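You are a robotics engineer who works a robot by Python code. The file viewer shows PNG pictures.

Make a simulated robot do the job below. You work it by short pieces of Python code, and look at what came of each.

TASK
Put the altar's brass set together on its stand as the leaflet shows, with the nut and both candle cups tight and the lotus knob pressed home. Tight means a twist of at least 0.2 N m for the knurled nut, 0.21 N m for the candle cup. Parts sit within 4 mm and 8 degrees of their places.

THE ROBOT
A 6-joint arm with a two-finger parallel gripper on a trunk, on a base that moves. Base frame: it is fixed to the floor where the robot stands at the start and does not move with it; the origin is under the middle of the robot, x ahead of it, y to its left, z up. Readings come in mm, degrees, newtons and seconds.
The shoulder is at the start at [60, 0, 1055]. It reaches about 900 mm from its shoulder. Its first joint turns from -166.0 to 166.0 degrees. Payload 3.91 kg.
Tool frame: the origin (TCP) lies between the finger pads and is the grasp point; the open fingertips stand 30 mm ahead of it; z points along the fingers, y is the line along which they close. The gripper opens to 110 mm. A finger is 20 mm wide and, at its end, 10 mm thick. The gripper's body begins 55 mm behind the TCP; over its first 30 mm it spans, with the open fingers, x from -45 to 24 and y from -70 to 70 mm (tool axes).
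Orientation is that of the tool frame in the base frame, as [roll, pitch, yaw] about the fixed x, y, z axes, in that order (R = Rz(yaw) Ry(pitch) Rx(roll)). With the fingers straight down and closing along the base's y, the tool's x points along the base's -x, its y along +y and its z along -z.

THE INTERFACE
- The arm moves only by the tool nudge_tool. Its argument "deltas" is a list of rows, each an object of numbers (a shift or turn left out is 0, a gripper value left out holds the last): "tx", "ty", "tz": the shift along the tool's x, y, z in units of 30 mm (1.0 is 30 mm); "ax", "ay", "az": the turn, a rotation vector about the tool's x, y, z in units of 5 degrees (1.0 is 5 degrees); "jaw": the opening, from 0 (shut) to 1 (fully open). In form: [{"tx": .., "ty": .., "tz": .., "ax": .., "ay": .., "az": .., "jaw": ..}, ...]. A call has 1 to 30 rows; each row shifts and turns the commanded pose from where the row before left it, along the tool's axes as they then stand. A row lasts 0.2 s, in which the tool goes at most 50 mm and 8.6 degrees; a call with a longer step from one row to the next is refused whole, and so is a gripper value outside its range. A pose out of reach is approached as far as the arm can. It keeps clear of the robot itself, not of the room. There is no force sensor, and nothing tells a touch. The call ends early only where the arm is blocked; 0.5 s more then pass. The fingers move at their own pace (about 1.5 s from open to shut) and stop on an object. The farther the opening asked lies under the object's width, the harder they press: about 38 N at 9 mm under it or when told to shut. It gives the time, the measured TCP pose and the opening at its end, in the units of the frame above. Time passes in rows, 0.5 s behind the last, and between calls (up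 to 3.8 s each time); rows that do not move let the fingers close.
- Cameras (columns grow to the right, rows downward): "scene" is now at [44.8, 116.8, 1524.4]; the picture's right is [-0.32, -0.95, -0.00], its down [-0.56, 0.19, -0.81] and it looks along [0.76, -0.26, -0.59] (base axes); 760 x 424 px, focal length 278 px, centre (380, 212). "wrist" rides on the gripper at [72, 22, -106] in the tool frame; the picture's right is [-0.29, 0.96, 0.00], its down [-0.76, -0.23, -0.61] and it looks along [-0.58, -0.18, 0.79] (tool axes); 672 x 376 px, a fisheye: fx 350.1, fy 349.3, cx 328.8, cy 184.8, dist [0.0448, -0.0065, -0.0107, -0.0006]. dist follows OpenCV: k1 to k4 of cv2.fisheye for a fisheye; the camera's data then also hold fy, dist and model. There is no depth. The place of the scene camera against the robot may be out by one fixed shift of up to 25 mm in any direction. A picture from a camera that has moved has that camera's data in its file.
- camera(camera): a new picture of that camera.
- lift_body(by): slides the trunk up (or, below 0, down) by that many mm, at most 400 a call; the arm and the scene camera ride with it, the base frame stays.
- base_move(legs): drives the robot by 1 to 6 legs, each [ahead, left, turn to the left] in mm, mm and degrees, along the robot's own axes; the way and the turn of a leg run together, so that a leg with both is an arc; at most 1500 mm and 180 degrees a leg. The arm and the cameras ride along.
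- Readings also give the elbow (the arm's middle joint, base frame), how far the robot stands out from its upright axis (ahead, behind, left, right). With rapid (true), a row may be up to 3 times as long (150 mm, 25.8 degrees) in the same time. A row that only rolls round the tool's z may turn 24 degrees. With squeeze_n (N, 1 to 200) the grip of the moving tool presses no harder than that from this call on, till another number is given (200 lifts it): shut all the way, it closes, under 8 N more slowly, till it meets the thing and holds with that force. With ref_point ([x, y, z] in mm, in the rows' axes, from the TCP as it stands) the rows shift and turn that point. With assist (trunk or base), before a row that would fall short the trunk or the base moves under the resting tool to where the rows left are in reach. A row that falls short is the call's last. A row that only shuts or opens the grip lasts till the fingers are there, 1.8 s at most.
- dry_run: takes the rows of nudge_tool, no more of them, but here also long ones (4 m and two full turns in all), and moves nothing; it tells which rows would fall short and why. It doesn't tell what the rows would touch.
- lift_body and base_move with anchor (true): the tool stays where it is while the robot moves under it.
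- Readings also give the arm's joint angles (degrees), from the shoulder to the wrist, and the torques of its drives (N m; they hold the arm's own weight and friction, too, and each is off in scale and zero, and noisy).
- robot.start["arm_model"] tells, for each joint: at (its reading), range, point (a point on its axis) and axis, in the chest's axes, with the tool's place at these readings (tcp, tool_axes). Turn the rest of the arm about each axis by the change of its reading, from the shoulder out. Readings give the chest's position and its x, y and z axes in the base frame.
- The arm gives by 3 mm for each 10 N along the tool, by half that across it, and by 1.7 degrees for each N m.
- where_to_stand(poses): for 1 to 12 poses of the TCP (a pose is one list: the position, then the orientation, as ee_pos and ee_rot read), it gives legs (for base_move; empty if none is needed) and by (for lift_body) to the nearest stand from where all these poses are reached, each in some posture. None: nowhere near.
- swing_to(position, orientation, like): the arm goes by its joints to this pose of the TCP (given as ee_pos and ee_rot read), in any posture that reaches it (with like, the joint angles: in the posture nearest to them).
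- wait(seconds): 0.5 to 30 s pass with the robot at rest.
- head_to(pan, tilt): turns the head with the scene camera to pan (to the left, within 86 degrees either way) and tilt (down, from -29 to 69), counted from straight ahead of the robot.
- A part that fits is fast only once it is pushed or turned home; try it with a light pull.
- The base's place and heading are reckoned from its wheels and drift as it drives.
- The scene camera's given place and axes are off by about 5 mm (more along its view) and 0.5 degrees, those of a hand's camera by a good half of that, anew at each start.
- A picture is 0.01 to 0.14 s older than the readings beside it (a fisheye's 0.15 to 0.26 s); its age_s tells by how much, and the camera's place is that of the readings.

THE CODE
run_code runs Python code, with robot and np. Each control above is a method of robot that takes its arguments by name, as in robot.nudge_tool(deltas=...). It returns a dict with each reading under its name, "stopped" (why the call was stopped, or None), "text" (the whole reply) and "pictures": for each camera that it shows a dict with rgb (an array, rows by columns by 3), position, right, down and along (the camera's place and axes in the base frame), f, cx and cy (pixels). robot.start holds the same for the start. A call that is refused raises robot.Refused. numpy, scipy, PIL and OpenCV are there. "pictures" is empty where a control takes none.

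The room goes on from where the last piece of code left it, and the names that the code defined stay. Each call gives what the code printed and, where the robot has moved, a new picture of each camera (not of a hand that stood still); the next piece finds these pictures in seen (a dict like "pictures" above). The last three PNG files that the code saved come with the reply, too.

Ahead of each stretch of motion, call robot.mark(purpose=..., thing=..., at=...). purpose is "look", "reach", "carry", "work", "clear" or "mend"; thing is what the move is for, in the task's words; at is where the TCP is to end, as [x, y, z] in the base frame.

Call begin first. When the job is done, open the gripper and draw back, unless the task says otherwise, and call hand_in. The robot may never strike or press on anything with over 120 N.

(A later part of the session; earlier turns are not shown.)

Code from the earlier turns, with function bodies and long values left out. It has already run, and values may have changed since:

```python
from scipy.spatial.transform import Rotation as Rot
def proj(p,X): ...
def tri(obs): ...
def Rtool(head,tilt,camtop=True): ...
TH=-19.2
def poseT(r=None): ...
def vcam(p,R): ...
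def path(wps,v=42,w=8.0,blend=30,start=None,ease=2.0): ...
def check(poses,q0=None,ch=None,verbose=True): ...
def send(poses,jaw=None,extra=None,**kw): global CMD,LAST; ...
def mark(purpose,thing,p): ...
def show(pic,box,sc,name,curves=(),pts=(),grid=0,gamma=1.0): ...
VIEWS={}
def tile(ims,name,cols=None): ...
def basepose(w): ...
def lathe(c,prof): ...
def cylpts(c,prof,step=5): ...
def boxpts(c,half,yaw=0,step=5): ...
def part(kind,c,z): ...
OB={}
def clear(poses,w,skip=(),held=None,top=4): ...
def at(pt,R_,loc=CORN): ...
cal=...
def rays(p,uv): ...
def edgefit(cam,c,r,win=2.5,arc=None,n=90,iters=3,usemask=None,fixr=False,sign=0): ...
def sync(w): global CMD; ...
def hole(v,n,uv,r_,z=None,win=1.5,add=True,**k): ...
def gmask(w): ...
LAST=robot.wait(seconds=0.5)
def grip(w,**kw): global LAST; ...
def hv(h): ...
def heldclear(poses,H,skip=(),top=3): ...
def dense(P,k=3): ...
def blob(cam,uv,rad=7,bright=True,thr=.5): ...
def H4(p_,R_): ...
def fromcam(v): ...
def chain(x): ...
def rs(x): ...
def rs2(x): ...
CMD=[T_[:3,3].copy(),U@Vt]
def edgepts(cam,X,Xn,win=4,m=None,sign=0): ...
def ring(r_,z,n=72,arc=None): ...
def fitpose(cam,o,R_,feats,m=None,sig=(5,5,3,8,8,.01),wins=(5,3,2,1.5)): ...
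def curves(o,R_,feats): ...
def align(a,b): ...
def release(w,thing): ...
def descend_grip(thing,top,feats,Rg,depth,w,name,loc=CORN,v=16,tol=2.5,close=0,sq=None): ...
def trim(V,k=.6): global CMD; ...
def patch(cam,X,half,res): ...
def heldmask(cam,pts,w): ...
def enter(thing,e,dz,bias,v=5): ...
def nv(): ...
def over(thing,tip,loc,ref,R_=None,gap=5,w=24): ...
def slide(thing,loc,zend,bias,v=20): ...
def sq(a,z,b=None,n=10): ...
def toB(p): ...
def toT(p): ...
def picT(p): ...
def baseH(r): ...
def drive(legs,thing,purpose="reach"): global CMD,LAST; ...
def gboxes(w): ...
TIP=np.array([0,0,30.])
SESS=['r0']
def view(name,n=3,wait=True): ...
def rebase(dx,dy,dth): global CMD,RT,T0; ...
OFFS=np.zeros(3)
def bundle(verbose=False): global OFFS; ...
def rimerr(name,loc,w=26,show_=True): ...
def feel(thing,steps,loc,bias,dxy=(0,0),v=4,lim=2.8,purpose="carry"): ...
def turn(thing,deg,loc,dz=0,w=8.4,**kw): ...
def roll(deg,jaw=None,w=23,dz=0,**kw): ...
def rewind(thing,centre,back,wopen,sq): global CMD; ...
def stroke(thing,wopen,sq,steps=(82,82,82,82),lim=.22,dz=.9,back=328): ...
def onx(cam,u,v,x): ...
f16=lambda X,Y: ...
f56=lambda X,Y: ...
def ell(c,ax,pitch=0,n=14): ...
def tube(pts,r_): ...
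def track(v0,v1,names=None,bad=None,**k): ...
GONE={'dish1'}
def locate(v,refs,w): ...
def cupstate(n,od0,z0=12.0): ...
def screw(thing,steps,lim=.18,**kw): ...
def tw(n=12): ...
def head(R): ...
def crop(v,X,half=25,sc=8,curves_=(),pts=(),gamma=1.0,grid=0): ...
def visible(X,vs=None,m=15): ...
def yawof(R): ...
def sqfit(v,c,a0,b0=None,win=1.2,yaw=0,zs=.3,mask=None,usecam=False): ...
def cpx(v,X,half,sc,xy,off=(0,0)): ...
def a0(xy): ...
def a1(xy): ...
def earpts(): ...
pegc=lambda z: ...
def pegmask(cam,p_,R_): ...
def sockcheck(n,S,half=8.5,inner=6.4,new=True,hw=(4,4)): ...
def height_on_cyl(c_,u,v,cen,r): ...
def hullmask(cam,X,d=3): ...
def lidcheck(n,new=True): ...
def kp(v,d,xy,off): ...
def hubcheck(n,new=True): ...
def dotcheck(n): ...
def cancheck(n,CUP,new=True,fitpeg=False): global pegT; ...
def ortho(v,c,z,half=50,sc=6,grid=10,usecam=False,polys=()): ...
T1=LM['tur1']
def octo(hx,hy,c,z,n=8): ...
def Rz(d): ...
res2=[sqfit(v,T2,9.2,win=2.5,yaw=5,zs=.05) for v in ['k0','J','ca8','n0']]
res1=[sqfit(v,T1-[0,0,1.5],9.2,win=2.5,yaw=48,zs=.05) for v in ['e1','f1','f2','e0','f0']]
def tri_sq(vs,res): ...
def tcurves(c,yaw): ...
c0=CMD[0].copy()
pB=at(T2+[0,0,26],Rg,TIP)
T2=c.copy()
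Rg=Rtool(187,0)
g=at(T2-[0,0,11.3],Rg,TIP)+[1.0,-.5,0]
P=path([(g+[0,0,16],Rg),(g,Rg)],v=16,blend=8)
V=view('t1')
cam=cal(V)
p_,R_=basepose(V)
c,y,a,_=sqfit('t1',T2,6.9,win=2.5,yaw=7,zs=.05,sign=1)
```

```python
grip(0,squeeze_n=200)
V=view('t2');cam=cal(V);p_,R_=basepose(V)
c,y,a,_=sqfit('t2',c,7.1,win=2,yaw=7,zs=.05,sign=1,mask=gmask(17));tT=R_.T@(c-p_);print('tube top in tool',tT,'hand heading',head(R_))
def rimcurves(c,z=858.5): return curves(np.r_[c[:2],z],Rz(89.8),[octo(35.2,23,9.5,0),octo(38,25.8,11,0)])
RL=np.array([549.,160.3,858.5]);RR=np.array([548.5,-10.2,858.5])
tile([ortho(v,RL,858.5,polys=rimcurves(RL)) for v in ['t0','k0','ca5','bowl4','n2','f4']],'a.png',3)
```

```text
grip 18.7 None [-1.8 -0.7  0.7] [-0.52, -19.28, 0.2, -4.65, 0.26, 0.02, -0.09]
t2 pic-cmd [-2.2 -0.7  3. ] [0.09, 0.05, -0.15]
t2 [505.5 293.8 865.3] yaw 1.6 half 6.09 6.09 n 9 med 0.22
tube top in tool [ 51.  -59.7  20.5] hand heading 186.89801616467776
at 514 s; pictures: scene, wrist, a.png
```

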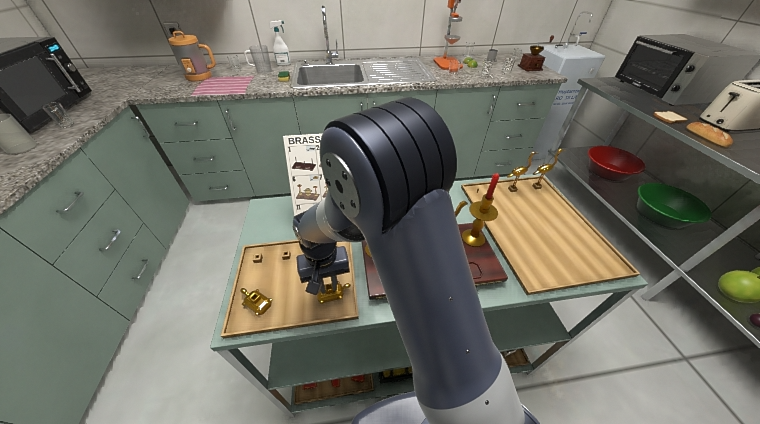

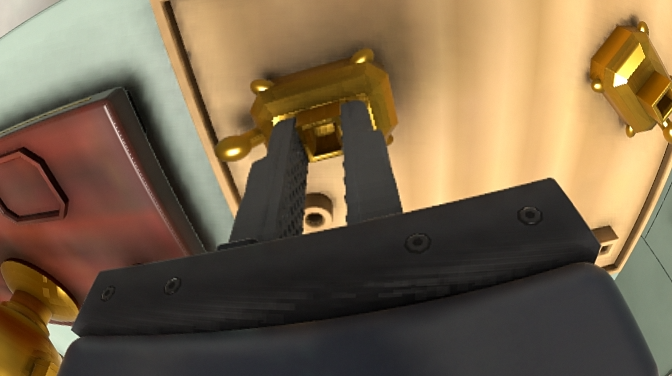

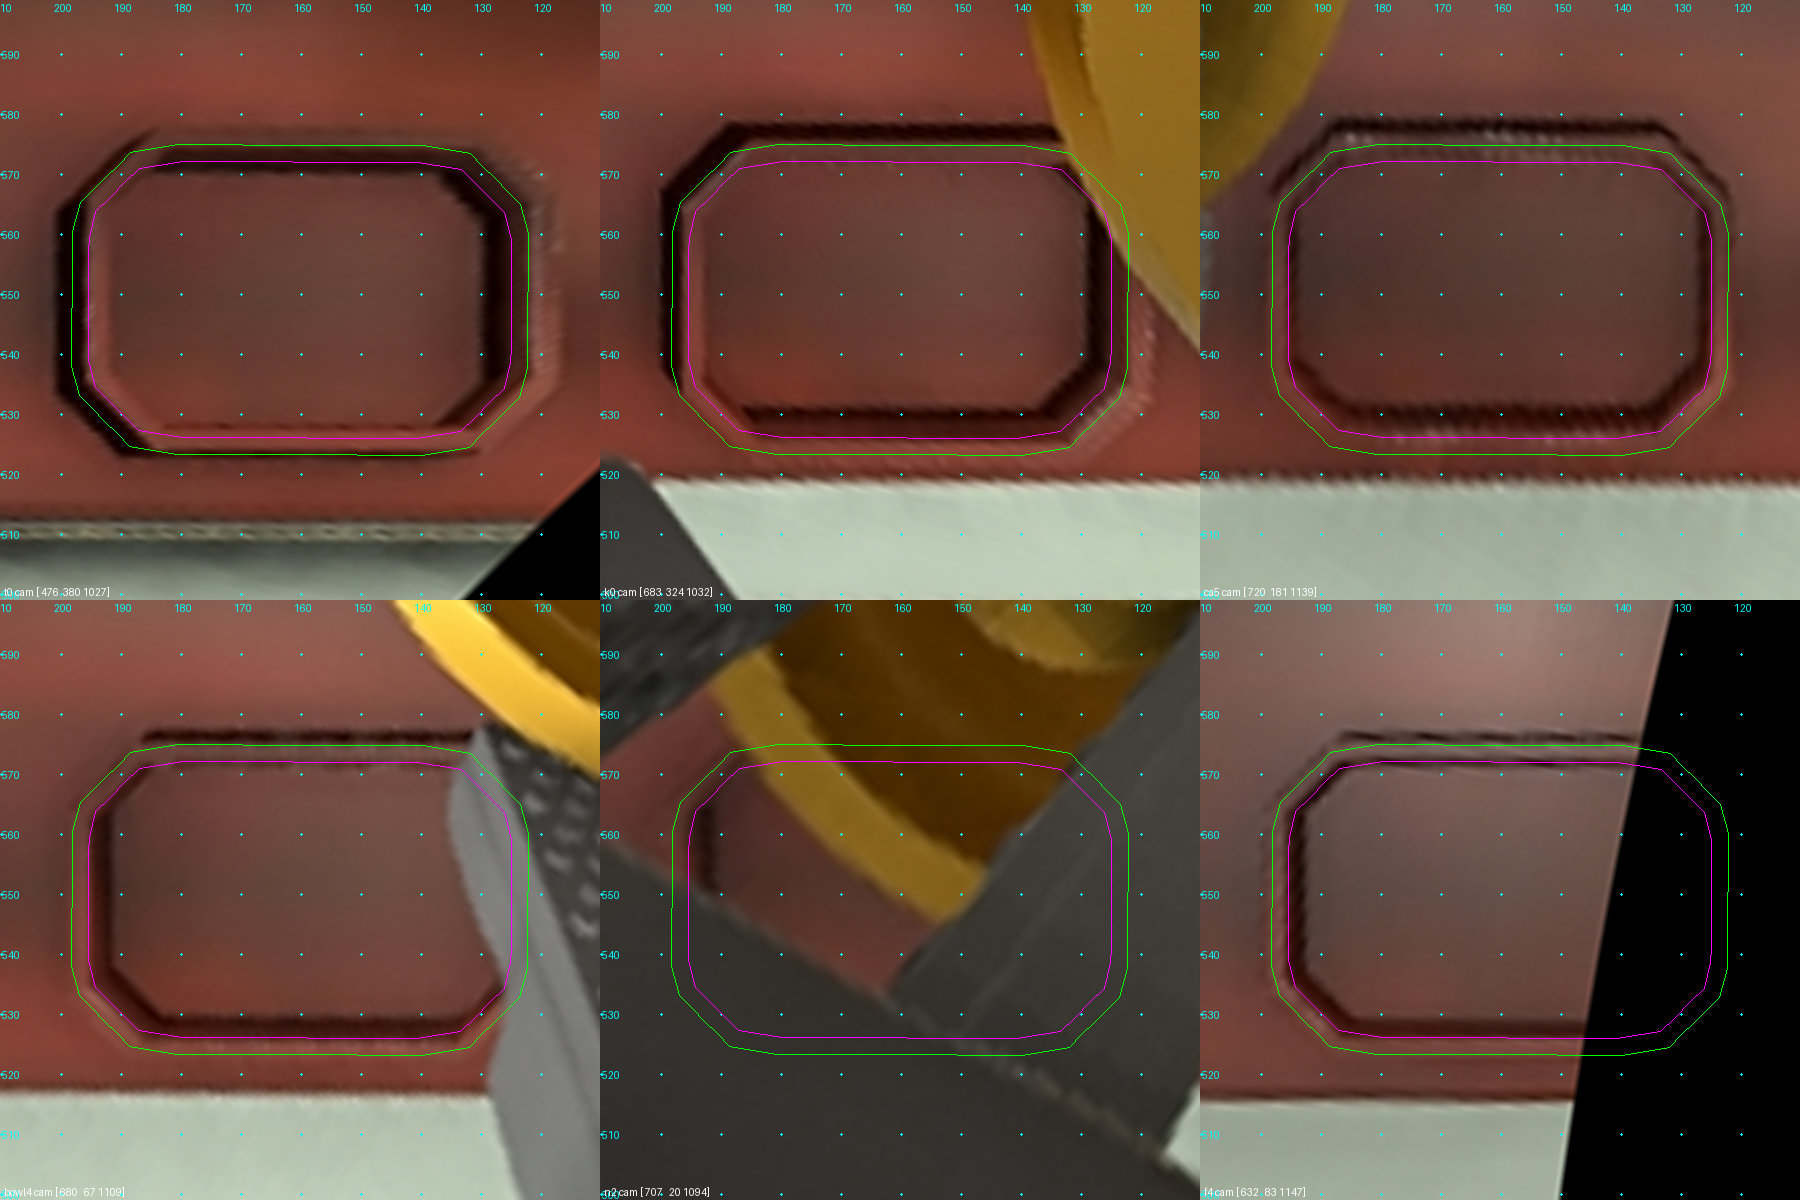

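```python
RL=np.array([550.1,159.8,859.5]);RR=np.array([549.2,-10.8,859.5])
OB.pop('tur2');GONE.add('tur2');pegT=np.array([.3,0,19.8+37.3])
def turtlepts():
    # turtle axes: x toward the head, z up from its underside
    X=[octo(33,21,9,z)[0][::2] for z in (0,10,16)]+[sq(9,z,n=3)[0] for z in (22,37)]+[np.array([[x,y,z] for x in (36,44,52) for y in (-6,6) for z in (16,30)],float),np.array([[sx*27,sy*26,12] for sx in (-1,1) for sy in (-1,1)],float)]
    return np.vstack(X)
RT=Rg.T@Rz(277);HELD=turtlepts()@RT.T+pegT
R1=Rtool(179.8,0);pA=at(RL+[0,0,18],R1,pegT)+[1.2,0,0];c0=CMD[0].copy()
P=path([(c0+[0,0,72],CMD[1]),(np.r_[pA[0],pA[1]+15,pA[2]+25],R1),(pA+[0,0,10],R1),(pA,R1)],v=36,blend=[30,20,6])
ok=check(P);print(clear(P,18,[]),heldclear(P,HELD,[]))
mark("carry","turtle",pA);send(P)
def turcheck(n,RC,yaw,new=True):
    V=view(n) if new else VIEWS[n];cam=cal(V);p_,R_=basepose(V)
    m=hullmask(cam,HELD[:-16]@R_.T+p_,5)|gmask(18)
    b=p_+R_@pegT;print('turtle',b,'e by readings',b-RC,'bias',p_-CMD[0],'yaw',head(R_))
    tc=curves(b,R_@RT,[octo(33,21,9,10),sq(9.1,37.3)])
    tile([show(cam,(220,0,440,200),4.5,None,rimcurves(RC,RC[2])+tc,grid=20),ortho(n,RC,RC[2],half=45,sc=10,grid=5,polys=rimcurves(RC,RC[2]))],'a.png');return b-RC,p_-CMD[0]
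e,bias=turcheck('t3',RL,269.8)
```

```text
rows 10 ik False margin [ 51. -55.  99. -26. 153. -91.  22.] maxstep [139. 112.   0.  90.  11.  50. 147.] end [ 101.  173.    0.  -24.   -0.  206. -150.]
clear [('lid', (25.1, 'body', 9)), ('dishL', (28.4, 'body', 9)), ('bowl', (32.4, 'body', 9)), ('tray', (34.6, 'tip', 0))]
held [('stand', (22.7, 9)), ('bowl', (51.7, 8)), ('footC', (62.1, 9))]
25.1 22.7
t 516.9 at [  29.4 -573.7 -934.4] err [ -522.2  -733.5 -1869. ] rot [ 146.7 -104.2    0.1] w 18.4 q [ -2.  29.   0. 104.   0.  47.   2.] tq [-0.54, -16.89, -0.21, -7.66, 0.02, -0.1, -0.02]
t3 pic-cmd [ -521.4  -732.  -1867.5] [146.45, -104.37, 0.08]
turtle [  29.7 -572.5 -876.6] e by readings [ -520.4  -732.3 -1736.1] bias [ -521.8  -732.7 -1868.3] yaw 109.32469462835931
at 517 s; pictures: scene, wrist, a.png
```

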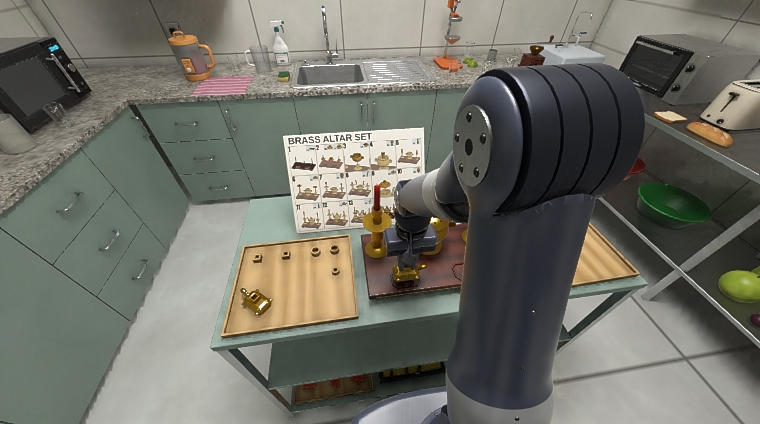

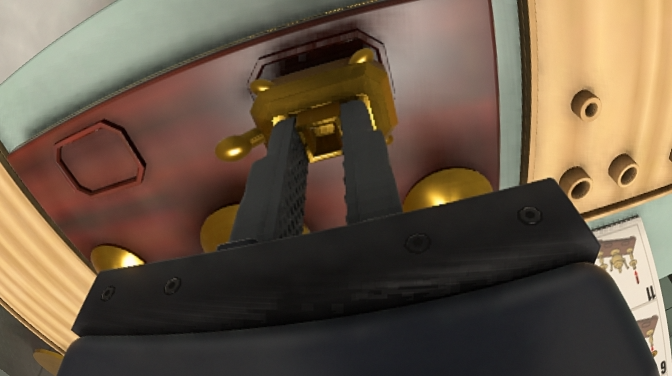

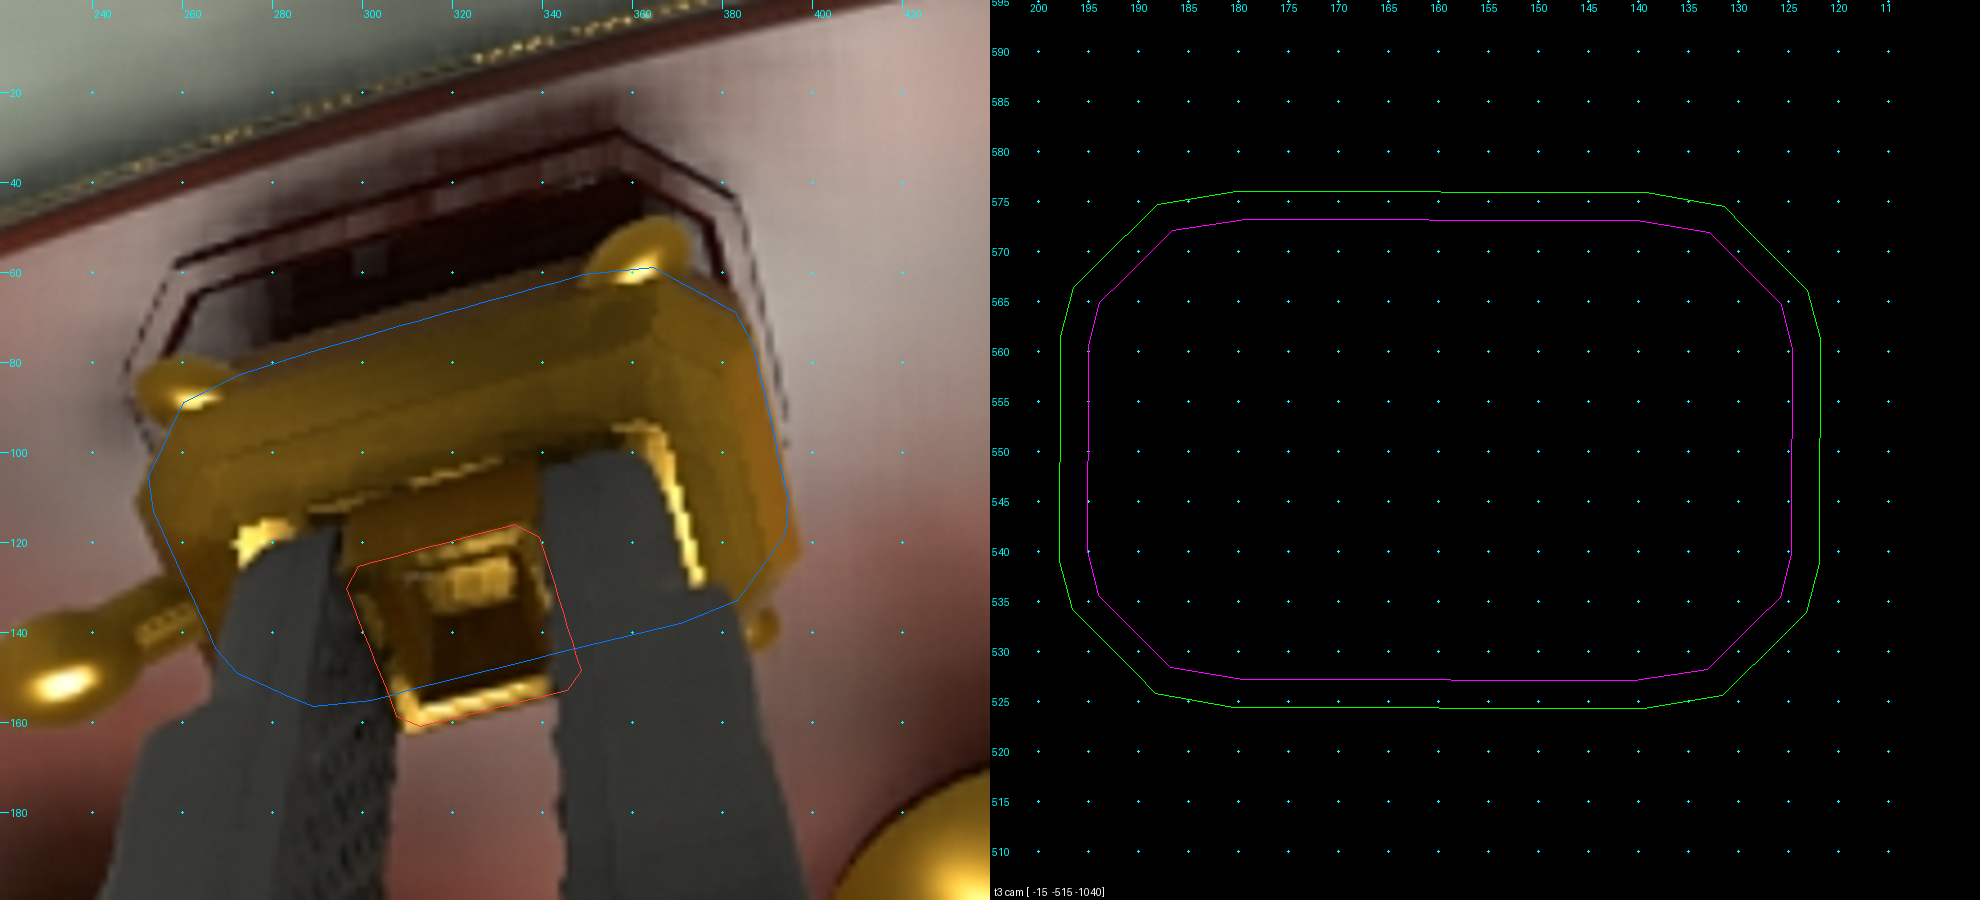

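```python
RTur=RT.copy()
print({k:(v if k!='rgb' else None) for k,v in VIEWS['t2'].items()})
```

```text
{'position': array([474.8, 372.3, 993.1]), 'right': array([0.2, 1. , 0. ]), 'down': array([ 0.8, -0.1,  0.6]), 'along': array([ 0.6, -0.1, -0.8]), 'f': 350.1, 'cx': 328.8, 'cy': 184.8, 'fy': 349.3, 'dist': array([ 0., -0., -0., -0.]), 'model': 'fisheye', 'age_s': 0.205, 'rgb': None, 'cmd': (array([551. , 359.9, 884. ]), array([[-1. , -0.1, -0. ],
       [-0.1,  1. , -0. ],
       [ 0. ,  0. , -1. ]])), 'read': (array([549.1, 359.1, 884.7]), array([[-1. , -0.1, -0. ],
       [-0.1,  1. ,  0. ],
       [ 0. ,  0. , -1. ]])), 'width': 18.4, 'q': [-29.5, 40.4, 0.0, 95.1, 0.1, 44.3, 22.2]}
at 517 s; pictures: none, as the robot has not moved
```

```python
import linecache
RT=Rot.from_euler('z',TH-OFFS[2],degrees=True).as_matrix();print(TH,OFFS[2],poseT()[0]-CMD[0],head(poseT()[1]))
VIEWS.pop('t3');SESS.remove('t3')
def turcheck(n,RC,new=True,wait=True):
    V=view(n,wait=wait) if new else VIEWS[n];cam=cal(V);p_,R_=basepose(V)
    b=p_+R_@pegT;print('turtle',b,'e by readings',b-RC,'bias',p_-CMD[0],'yaw',head(R_))
    tc=curves(b,R_@RTur,[octo(33,21,9,10),sq(9.1,37.3)])
    tile([show(cam,(220,0,440,200),4.5,None,rimcurves(RC,RC[2])+tc,grid=20),ortho(n,RC,RC[2],half=45,sc=10,grid=5,polys=rimcurves(RC,RC[2]))],'a.png');return b-RC,p_-CMD[0]
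e,bias=turcheck('t3',RL,wait=False)
print(check(path([(CMD[0]-[0,0,25],CMD[1])],v=10)))
```

```text
-19.2 0.04130971025335156 [-0.3  1.5 -0.1] 179.84130971025334
t3 pic-cmd [-1.4  0.2 -1.7] [-0.11, 0.14, 0.19]
turtle [550.3 160.6 876.6] e by readings [ 0.2  0.8 17.1] bias [-0.9  0.9 -0.9] yaw 179.91661508189404
rows 5 ik True margin [162.  86.  99.  47. 164.  68. 171.] maxstep [0. 1. 0. 0. 0. 1. 0.] end [ -2.  32.   0. 105.   0.  43.   1.]
True
at 517 s; pictures: a.png
```

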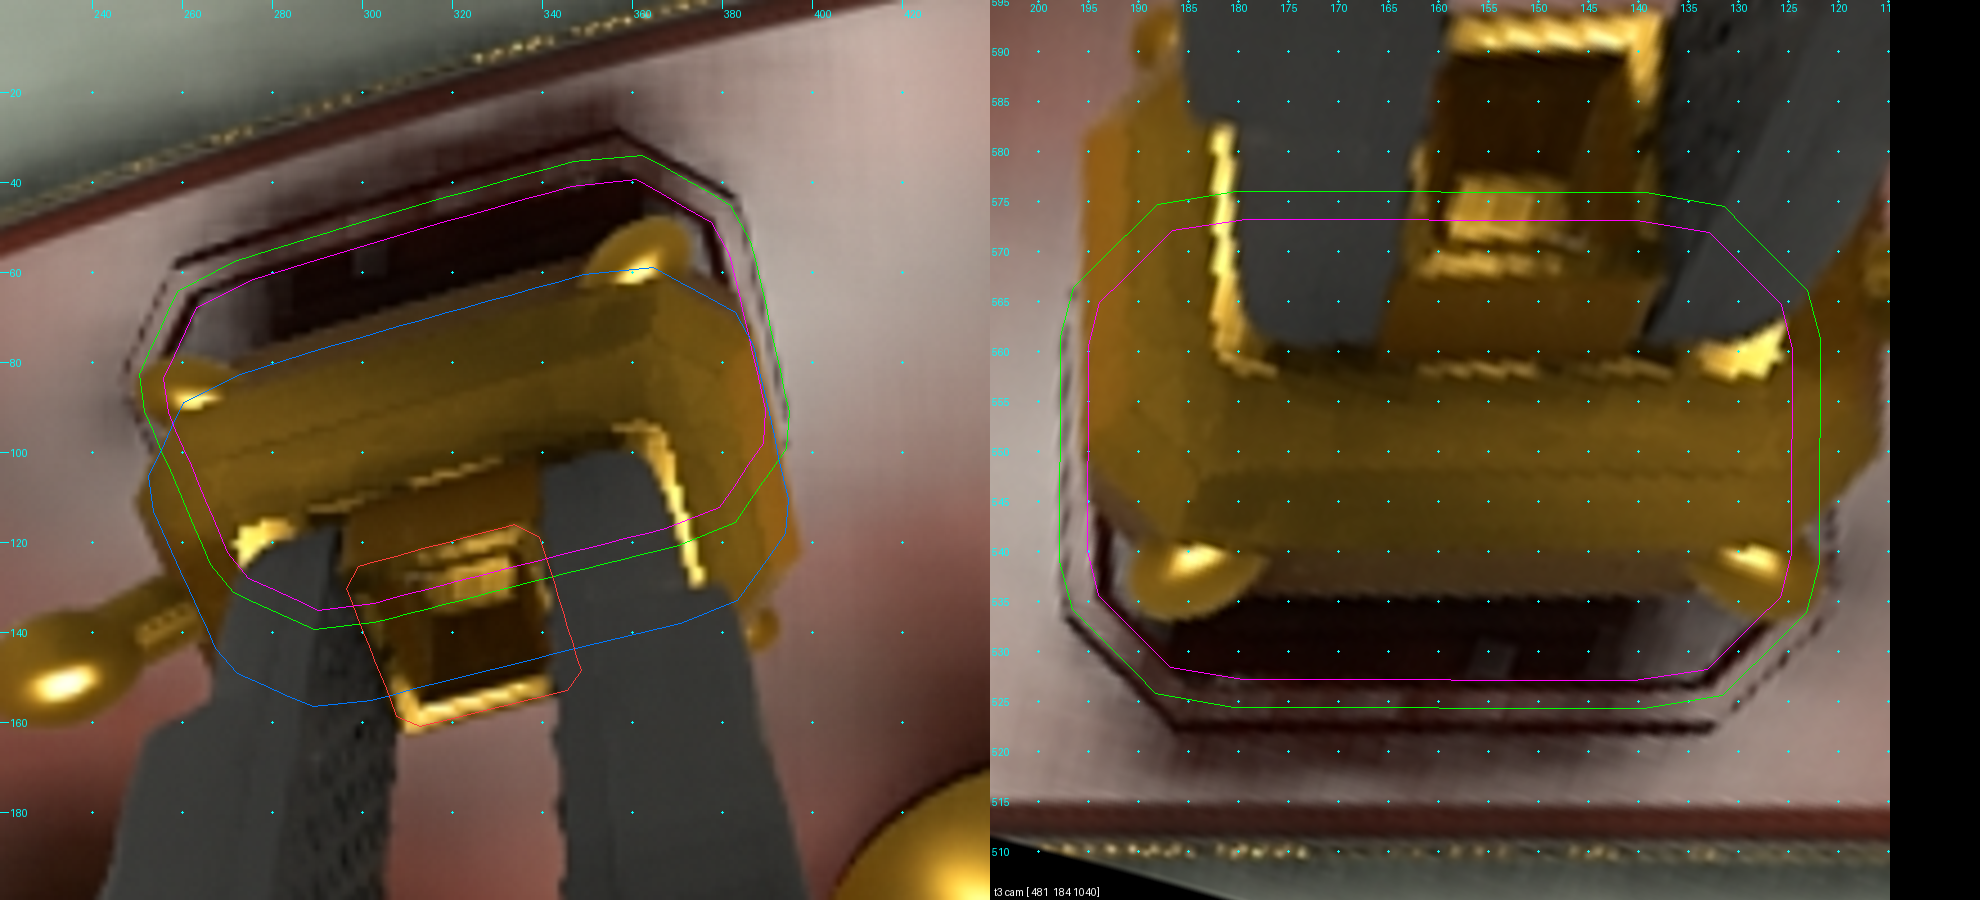

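```python
t=CMD[0]+[-.7,-.4,-19.5];tq0=np.array(LAST['joint torques'])
mark("carry","turtle",t);send(path([(t+[0,0,9],CMD[1]),(t,CMD[1])],v=8,blend=3))
print('give',poseT()[0]-CMD[0]-bias,np.array(LAST['joint torques'])-tq0)
e,b_=turcheck('t4',RL)
```

```text
t 518.6 at [551.7 160.9 916.1] err [0.8 1.5 1. ] rot [0.  0.1 0. ] w 18.4 q [ -2.  31.   0. 105.   0.  44.   1.] tq [0.3, -18.03, -0.12, -6.62, 0.04, -0.11, -0.05]
give [1.7 0.7 1.9] [ 0.5 -0.7  0.2  0.6  0.   0.  -0. ]
t4 pic-cmd [-0.2  0.3  2.5] [-0.01, 0.14, 0.09]
turtle [550.8 160.2 859.9] e by readings [0.7 0.4 0.4] bias [0.3 0.8 1.9] yaw 179.86700820550263
at 519 s; pictures: scene, wrist, a.png
```

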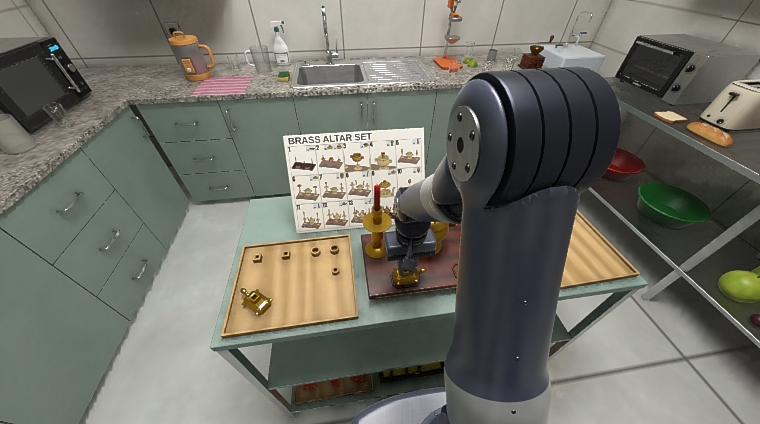

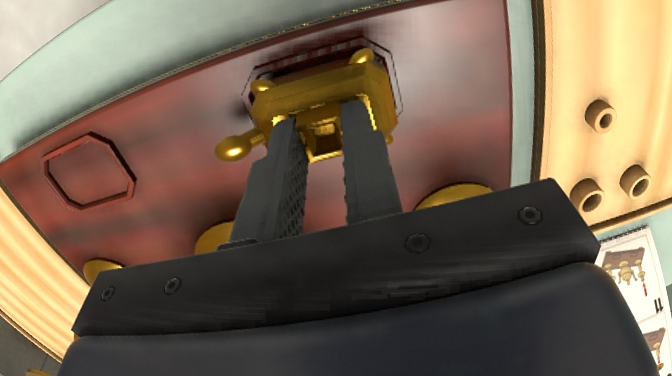

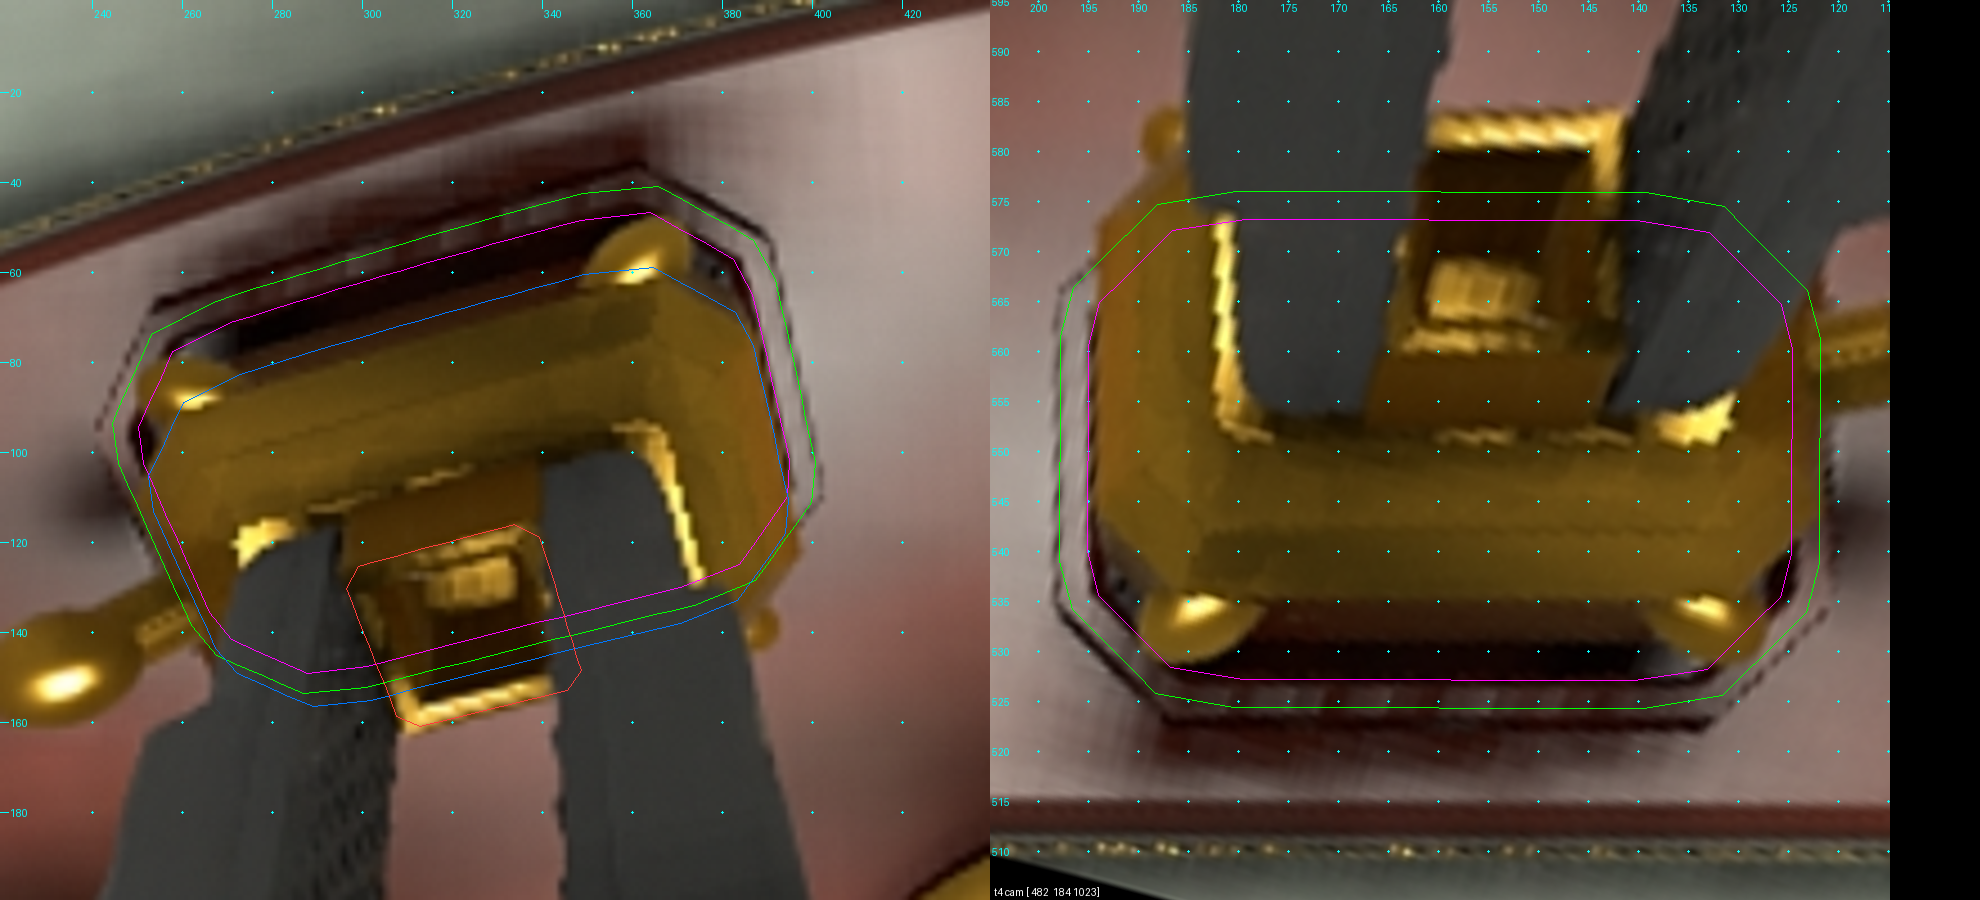

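```python
bias=b_
print(feel("turtle",[4.5,2,2],pegT,bias+[0,0,-1.5],dxy=(-.9,-.1),lim=1.7,v=4))
e,b_=turcheck('t5',RL)
```

```text
t 520.0 at [550.7 160.8 909.8] err [ 0.7  1.5 -0.8] rot [0.  0.1 0. ] w 18.4 q [ -2.  32.   0. 105.   0.  43.   1.] tq [-0.18, -17.68, -0.06, -6.11, 0.01, -0.14, 0.0]
   point [550.3 160.8 852.7] give [ 0.4  0.7 -1.2] dtq [-0.1  0.6 -0.   0.9 -0.  -0.1  0. ]
t 520.6 at [550.5 160.7 909.7] err [0.5 1.4 1.1] rot [ 0. -0.  0.] w 18.6 q [ -2.  32.   0. 105.   0.  43.   1.] tq [0.16, -13.8, -0.22, -4.19, -0.1, 0.03, 0.03]
   point [550.2 160.7 852.6] give [0.3 0.6 0.7] dtq [ 0.3  4.5 -0.2  2.8 -0.2  0.1  0. ]
True
t5 pic-cmd [-1.5  0.6  3.4] [0.07, 0.04, 0.16]
turtle [549.2 160.3 853.8] e by readings [-0.9  0.5 -5.7] bias [-0.5  1.   2.3] yaw 179.89908902380404
at 521 s; pictures: scene, wrist, a.png
```

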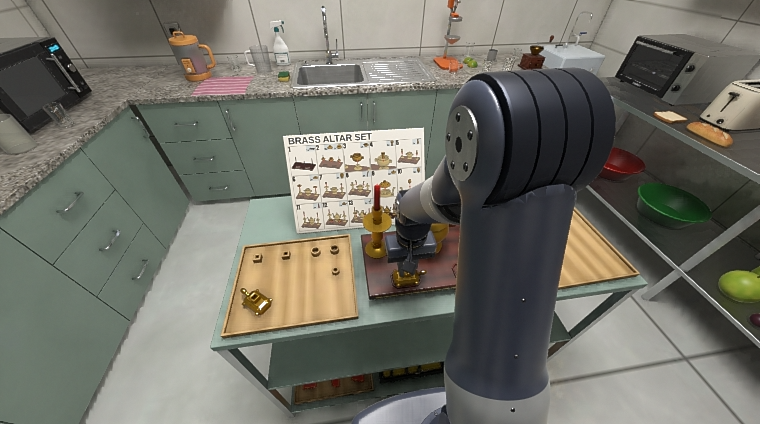

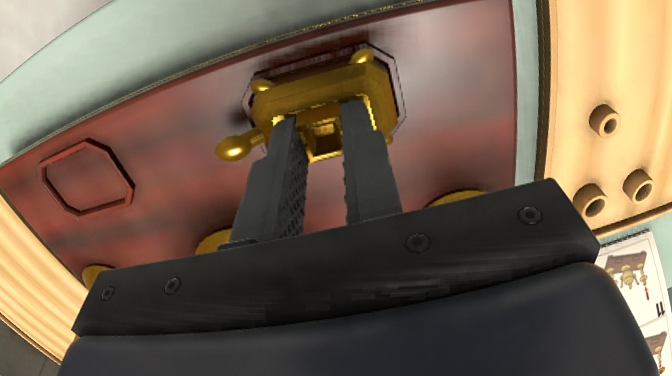

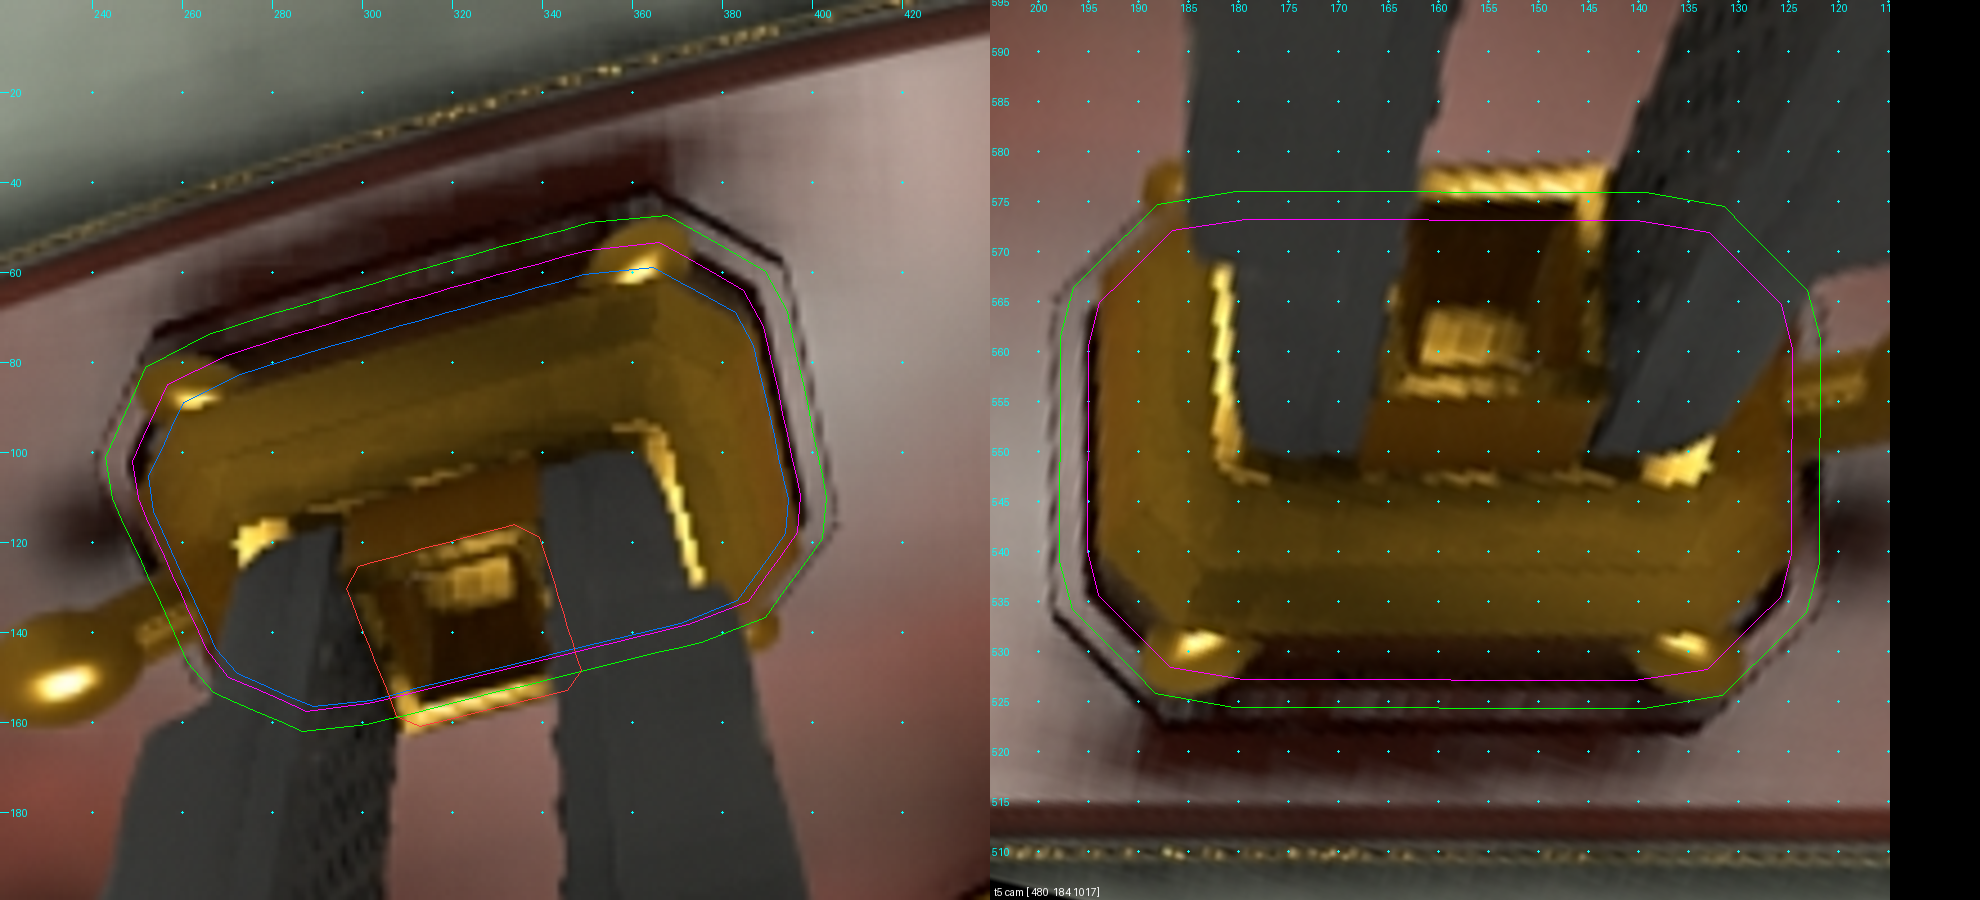

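```python
release(32,"turtle");HELD=None
V=view('t6');cam=cal(V)
TSL,yL,aL,_=sqfit('t6',np.array([549.5,160.2,891.1]),7.1,win=2.5,yaw=0,zs=.05,sign=1)
OB['turL']=turtlepts()@Rz(270).T+[TSL[0],TSL[1],853.8]
show(cam,(220,20,440,220),4.5,'b.png',curves(TSL,Rz(yL),[sq(aL,0),sq(9.1,0)]),grid=20)
c0=CMD[0].copy();Rg=Rtool(138.5,0);T1=np.array([550.3,541.8,865.3]);pB=at(T1+[0,0,26],Rg,TIP)
P=path([(c0+[-3,0,50],CMD[1]),(np.array([535,370,965.]),Rtool(160,0)),(pB+[0,-12,32],Rg),(pB,Rg)],v=42,blend=[20,50,18])
assert check(P);clear(P,32,[]);clear(P[3:],32,[])
mark("reach","second turtle",pB);send(P)
V=view('u0');cam=cal(V);p_,R_=basepose(V)
c,y,a,_=sqfit('u0',T1,7.1,win=2.5,yaw=48.5,zs=.05,sign=1)
tile([show(cam,(230,0,430,200),4.5,None,tcurves(c,y),grid=20),ortho('u0',c,865.3,half=22.5,sc=20,grid=5)],'a.png')
```

```text
grip 32.6 None [ 0.1  3.1 -0.3] [-0.22, -16.62, -0.12, -5.66, -0.01, -0.06, 0.0]
t6 pic-cmd [-1.3  0.6  0.4] [-0.11, -0.01, -0.36]
t6 [549.6 160.8 891.1] yaw 0.9 half 7.19 7.19 n 40 med 0.15
rows 13 ik True margin [118.  68.  99.  47. 164.  52.  84.] maxstep [ 6.  4.  0.  7.  0.  5. 10.] end [-46.  50.   0.  69.   0.  61.  88.]
clear [('turL', (5.4, 'tip', 0)), ('lid', (20.1, 'body', 0)), ('bowl', (21.8, 'body', 0)), ('dishL', (24.8, 'body', 0))]
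clear [('tur1', (26.5, 'tip', 9)), ('dishL', (54.8, 'body', 0)), ('cupL', (57.1, 'body', 0)), ('turL', (57.3, 'tip', 0))]
t 525.8 at [549.7 543.6 921.3] err [-0.6  1.8  0. ] rot [-0.2  0.1  0. ] w 32.6 q [-47.  50.   0.  68.  -0.  62.  88.] tq [0.12, -25.01, -0.12, -8.02, 0.09, -0.17, -0.09]
u0 pic-cmd [-1.2  0.   0.7] [-0.21, 0.0, 0.01]
u0 [549.1 542.5 865.3] yaw 50.3 half 7.08 7.08 n 40 med 0.12
at 526 s; pictures: scene, wrist, b.png, a.png
```

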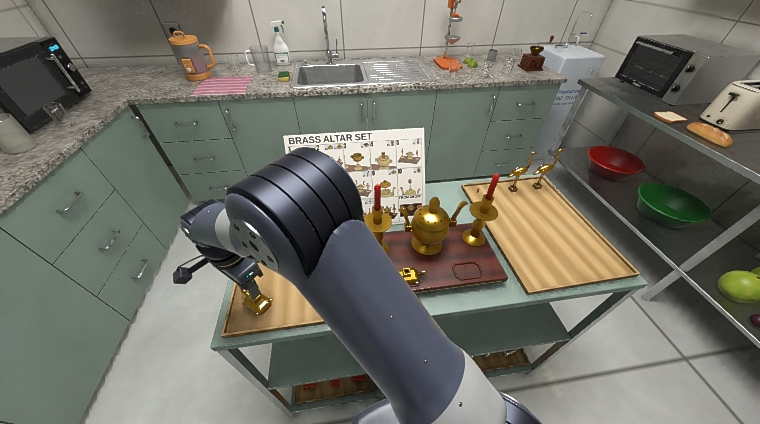

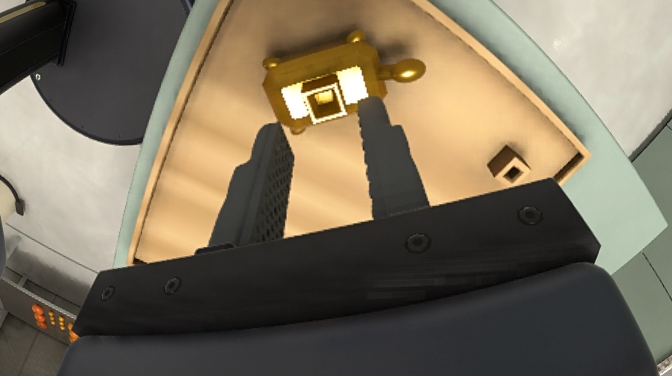

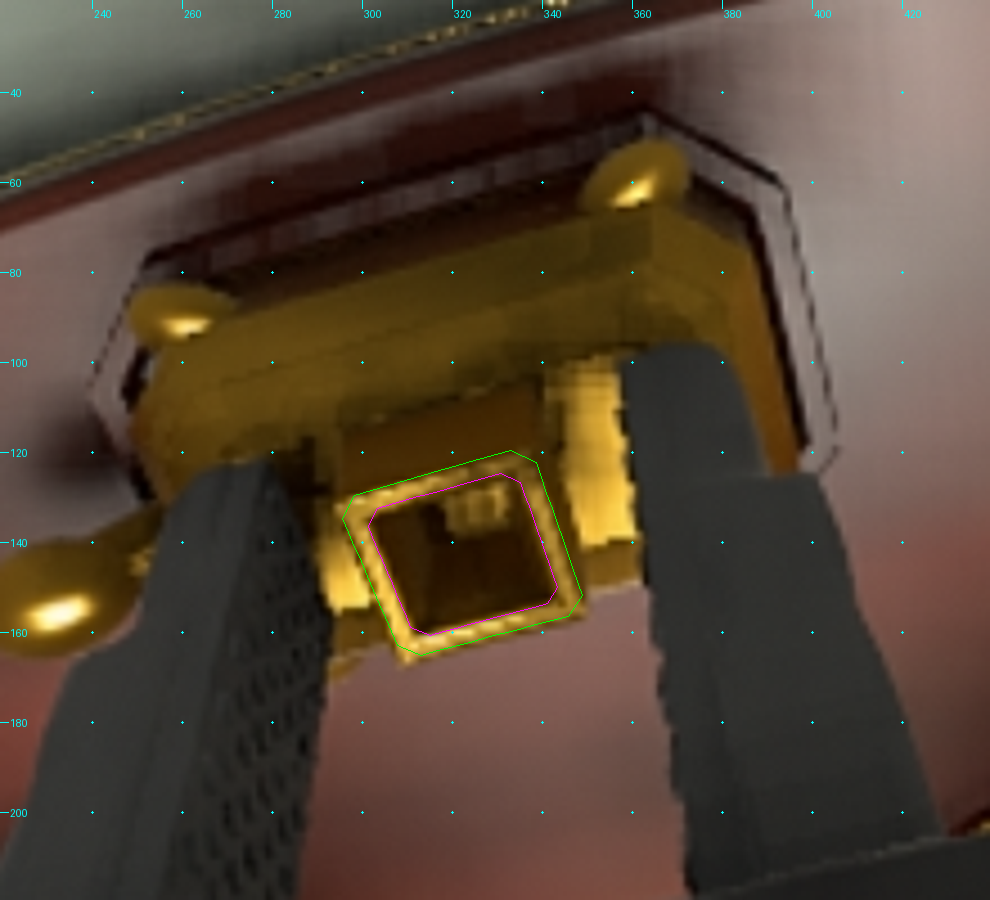

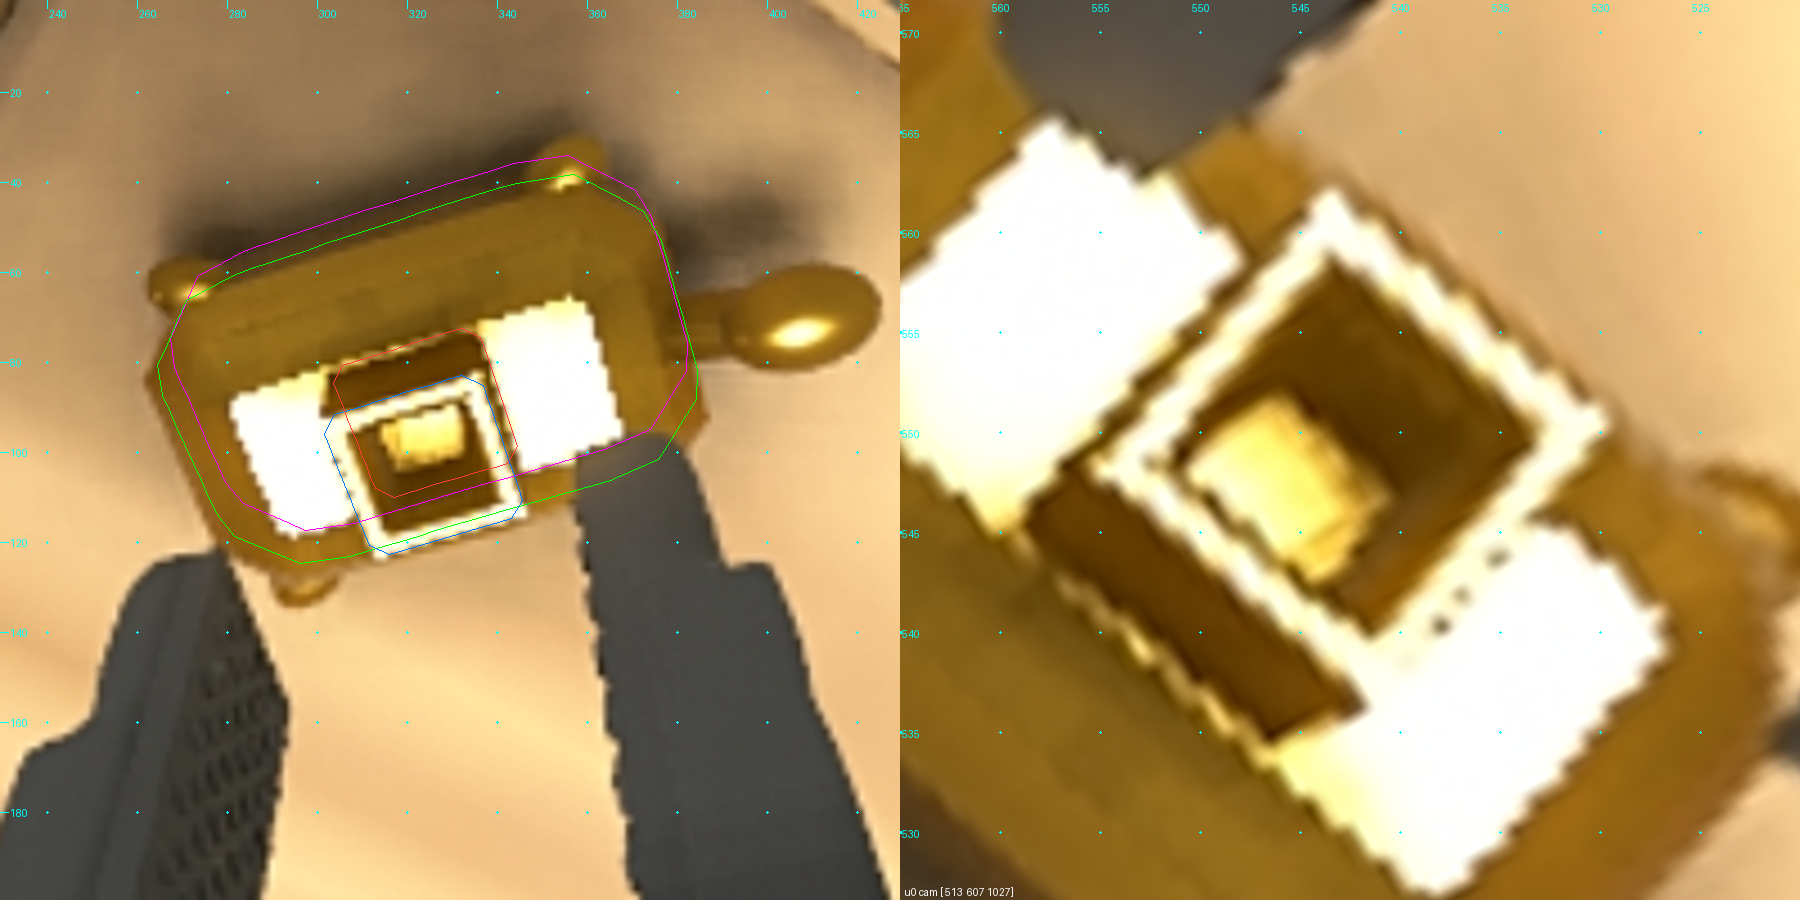

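```python
T1=c.copy();Rg=Rtool(139.4,0)
g=at(T1-[0,0,11.3],Rg,TIP)+[1.0,-.8,0]
P=path([(g+[0,0,16],Rg),(g,Rg)],v=16,blend=8);assert check(P)
mark("reach","second turtle",g);send(P)
V=view('u1');cam=cal(V);p_,R_=basepose(V)
c,y,a,_=sqfit('u1',T1,7.1,win=2.5,yaw=50,zs=.05,sign=1);tT=R_.T@(c-p_);print('tube top in tool',tT,'hand heading',head(R_))
show(cam,(230,20,430,220),4.5,'a.png',tcurves(c,y-.9),grid=20)
assert abs(tT[0])<2.5 and abs(tT[1])<2.5 and 16<tT[2]<22
grip(0,squeeze_n=200)
OB.pop('tur1');GONE.add('tur1');pegT=np.array([tT[0],0,tT[2]+37.3]);RTur=Rg.T@Rz(49.4);HELD=turtlepts()@RTur.T+pegT
R1=Rtool(179.8,0);RR=np.array([548.8,-10.6,859.5]);pA=at(RR+[0,0,17],R1,pegT)+[.8,0,0];c0=CMD[0].copy()
P=path([(c0+[0,0,75],CMD[1]),(np.array([530,300,985.]),Rtool(165,0)),(np.array([528,100,985.]),R1),(np.r_[pA[0]-4,pA[1]+8,pA[2]+32],R1),(pA+[0,0,10],R1),(pA,R1)],v=40,blend=[30,50,40,20,6])
print(check(P),clear(P,18,[]),heldclear(P,HELD,[]))
```

```text
rows 5 ik True margin [118.  65.  99.  67. 164.  54.  85.] maxstep [0. 1. 0. 0. 0. 1. 0.] end [-46.  53.   0.  70.   0.  57.  87.]
t 527.6 at [550.8 542.9 884.3] err [0.7 1.1 0.3] rot [-0.3  0.1 -0.4] w 32.6 q [-47.  53.   0.  69.  -0.  58.  87.] tq [-0.2, -25.21, 0.08, -7.29, 0.05, -0.17, 0.0]
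u1 pic-cmd [-1.1 -0.2  1.9] [-0.25, 0.14, -0.28]
u1 [550.  542.3 865.3] yaw 50.3 half 7.16 7.16 n 40 med 0.19
tube top in tool [ 0.   0.3 19.9] hand heading 139.08213500451106
grip 18.5 None [-0.5  1.2  1.1] [-0.19, -25.28, -0.06, -8.0, 0.06, -0.1, 0.0]
rows 19 ik True margin [118.  66.  99.  47. 164.  50.  85.] maxstep [6. 4. 0. 6. 0. 3. 9.] end [ 23.  32.   0.  98.   0.  50. -24.]
clear [('lid', (25.4, 'body', 18)), ('dishR', (28.7, 'body', 18)), ('bowl', (32.3, 'body', 18)), ('tray', (35.5, 'tip', 0))]
held [('stand', (21.7, 18)), ('turL', (36.7, 13)), ('bowl', (40.4, 15))]
True 25.4 21.7
at 529 s; pictures: scene, wrist, a.png
```

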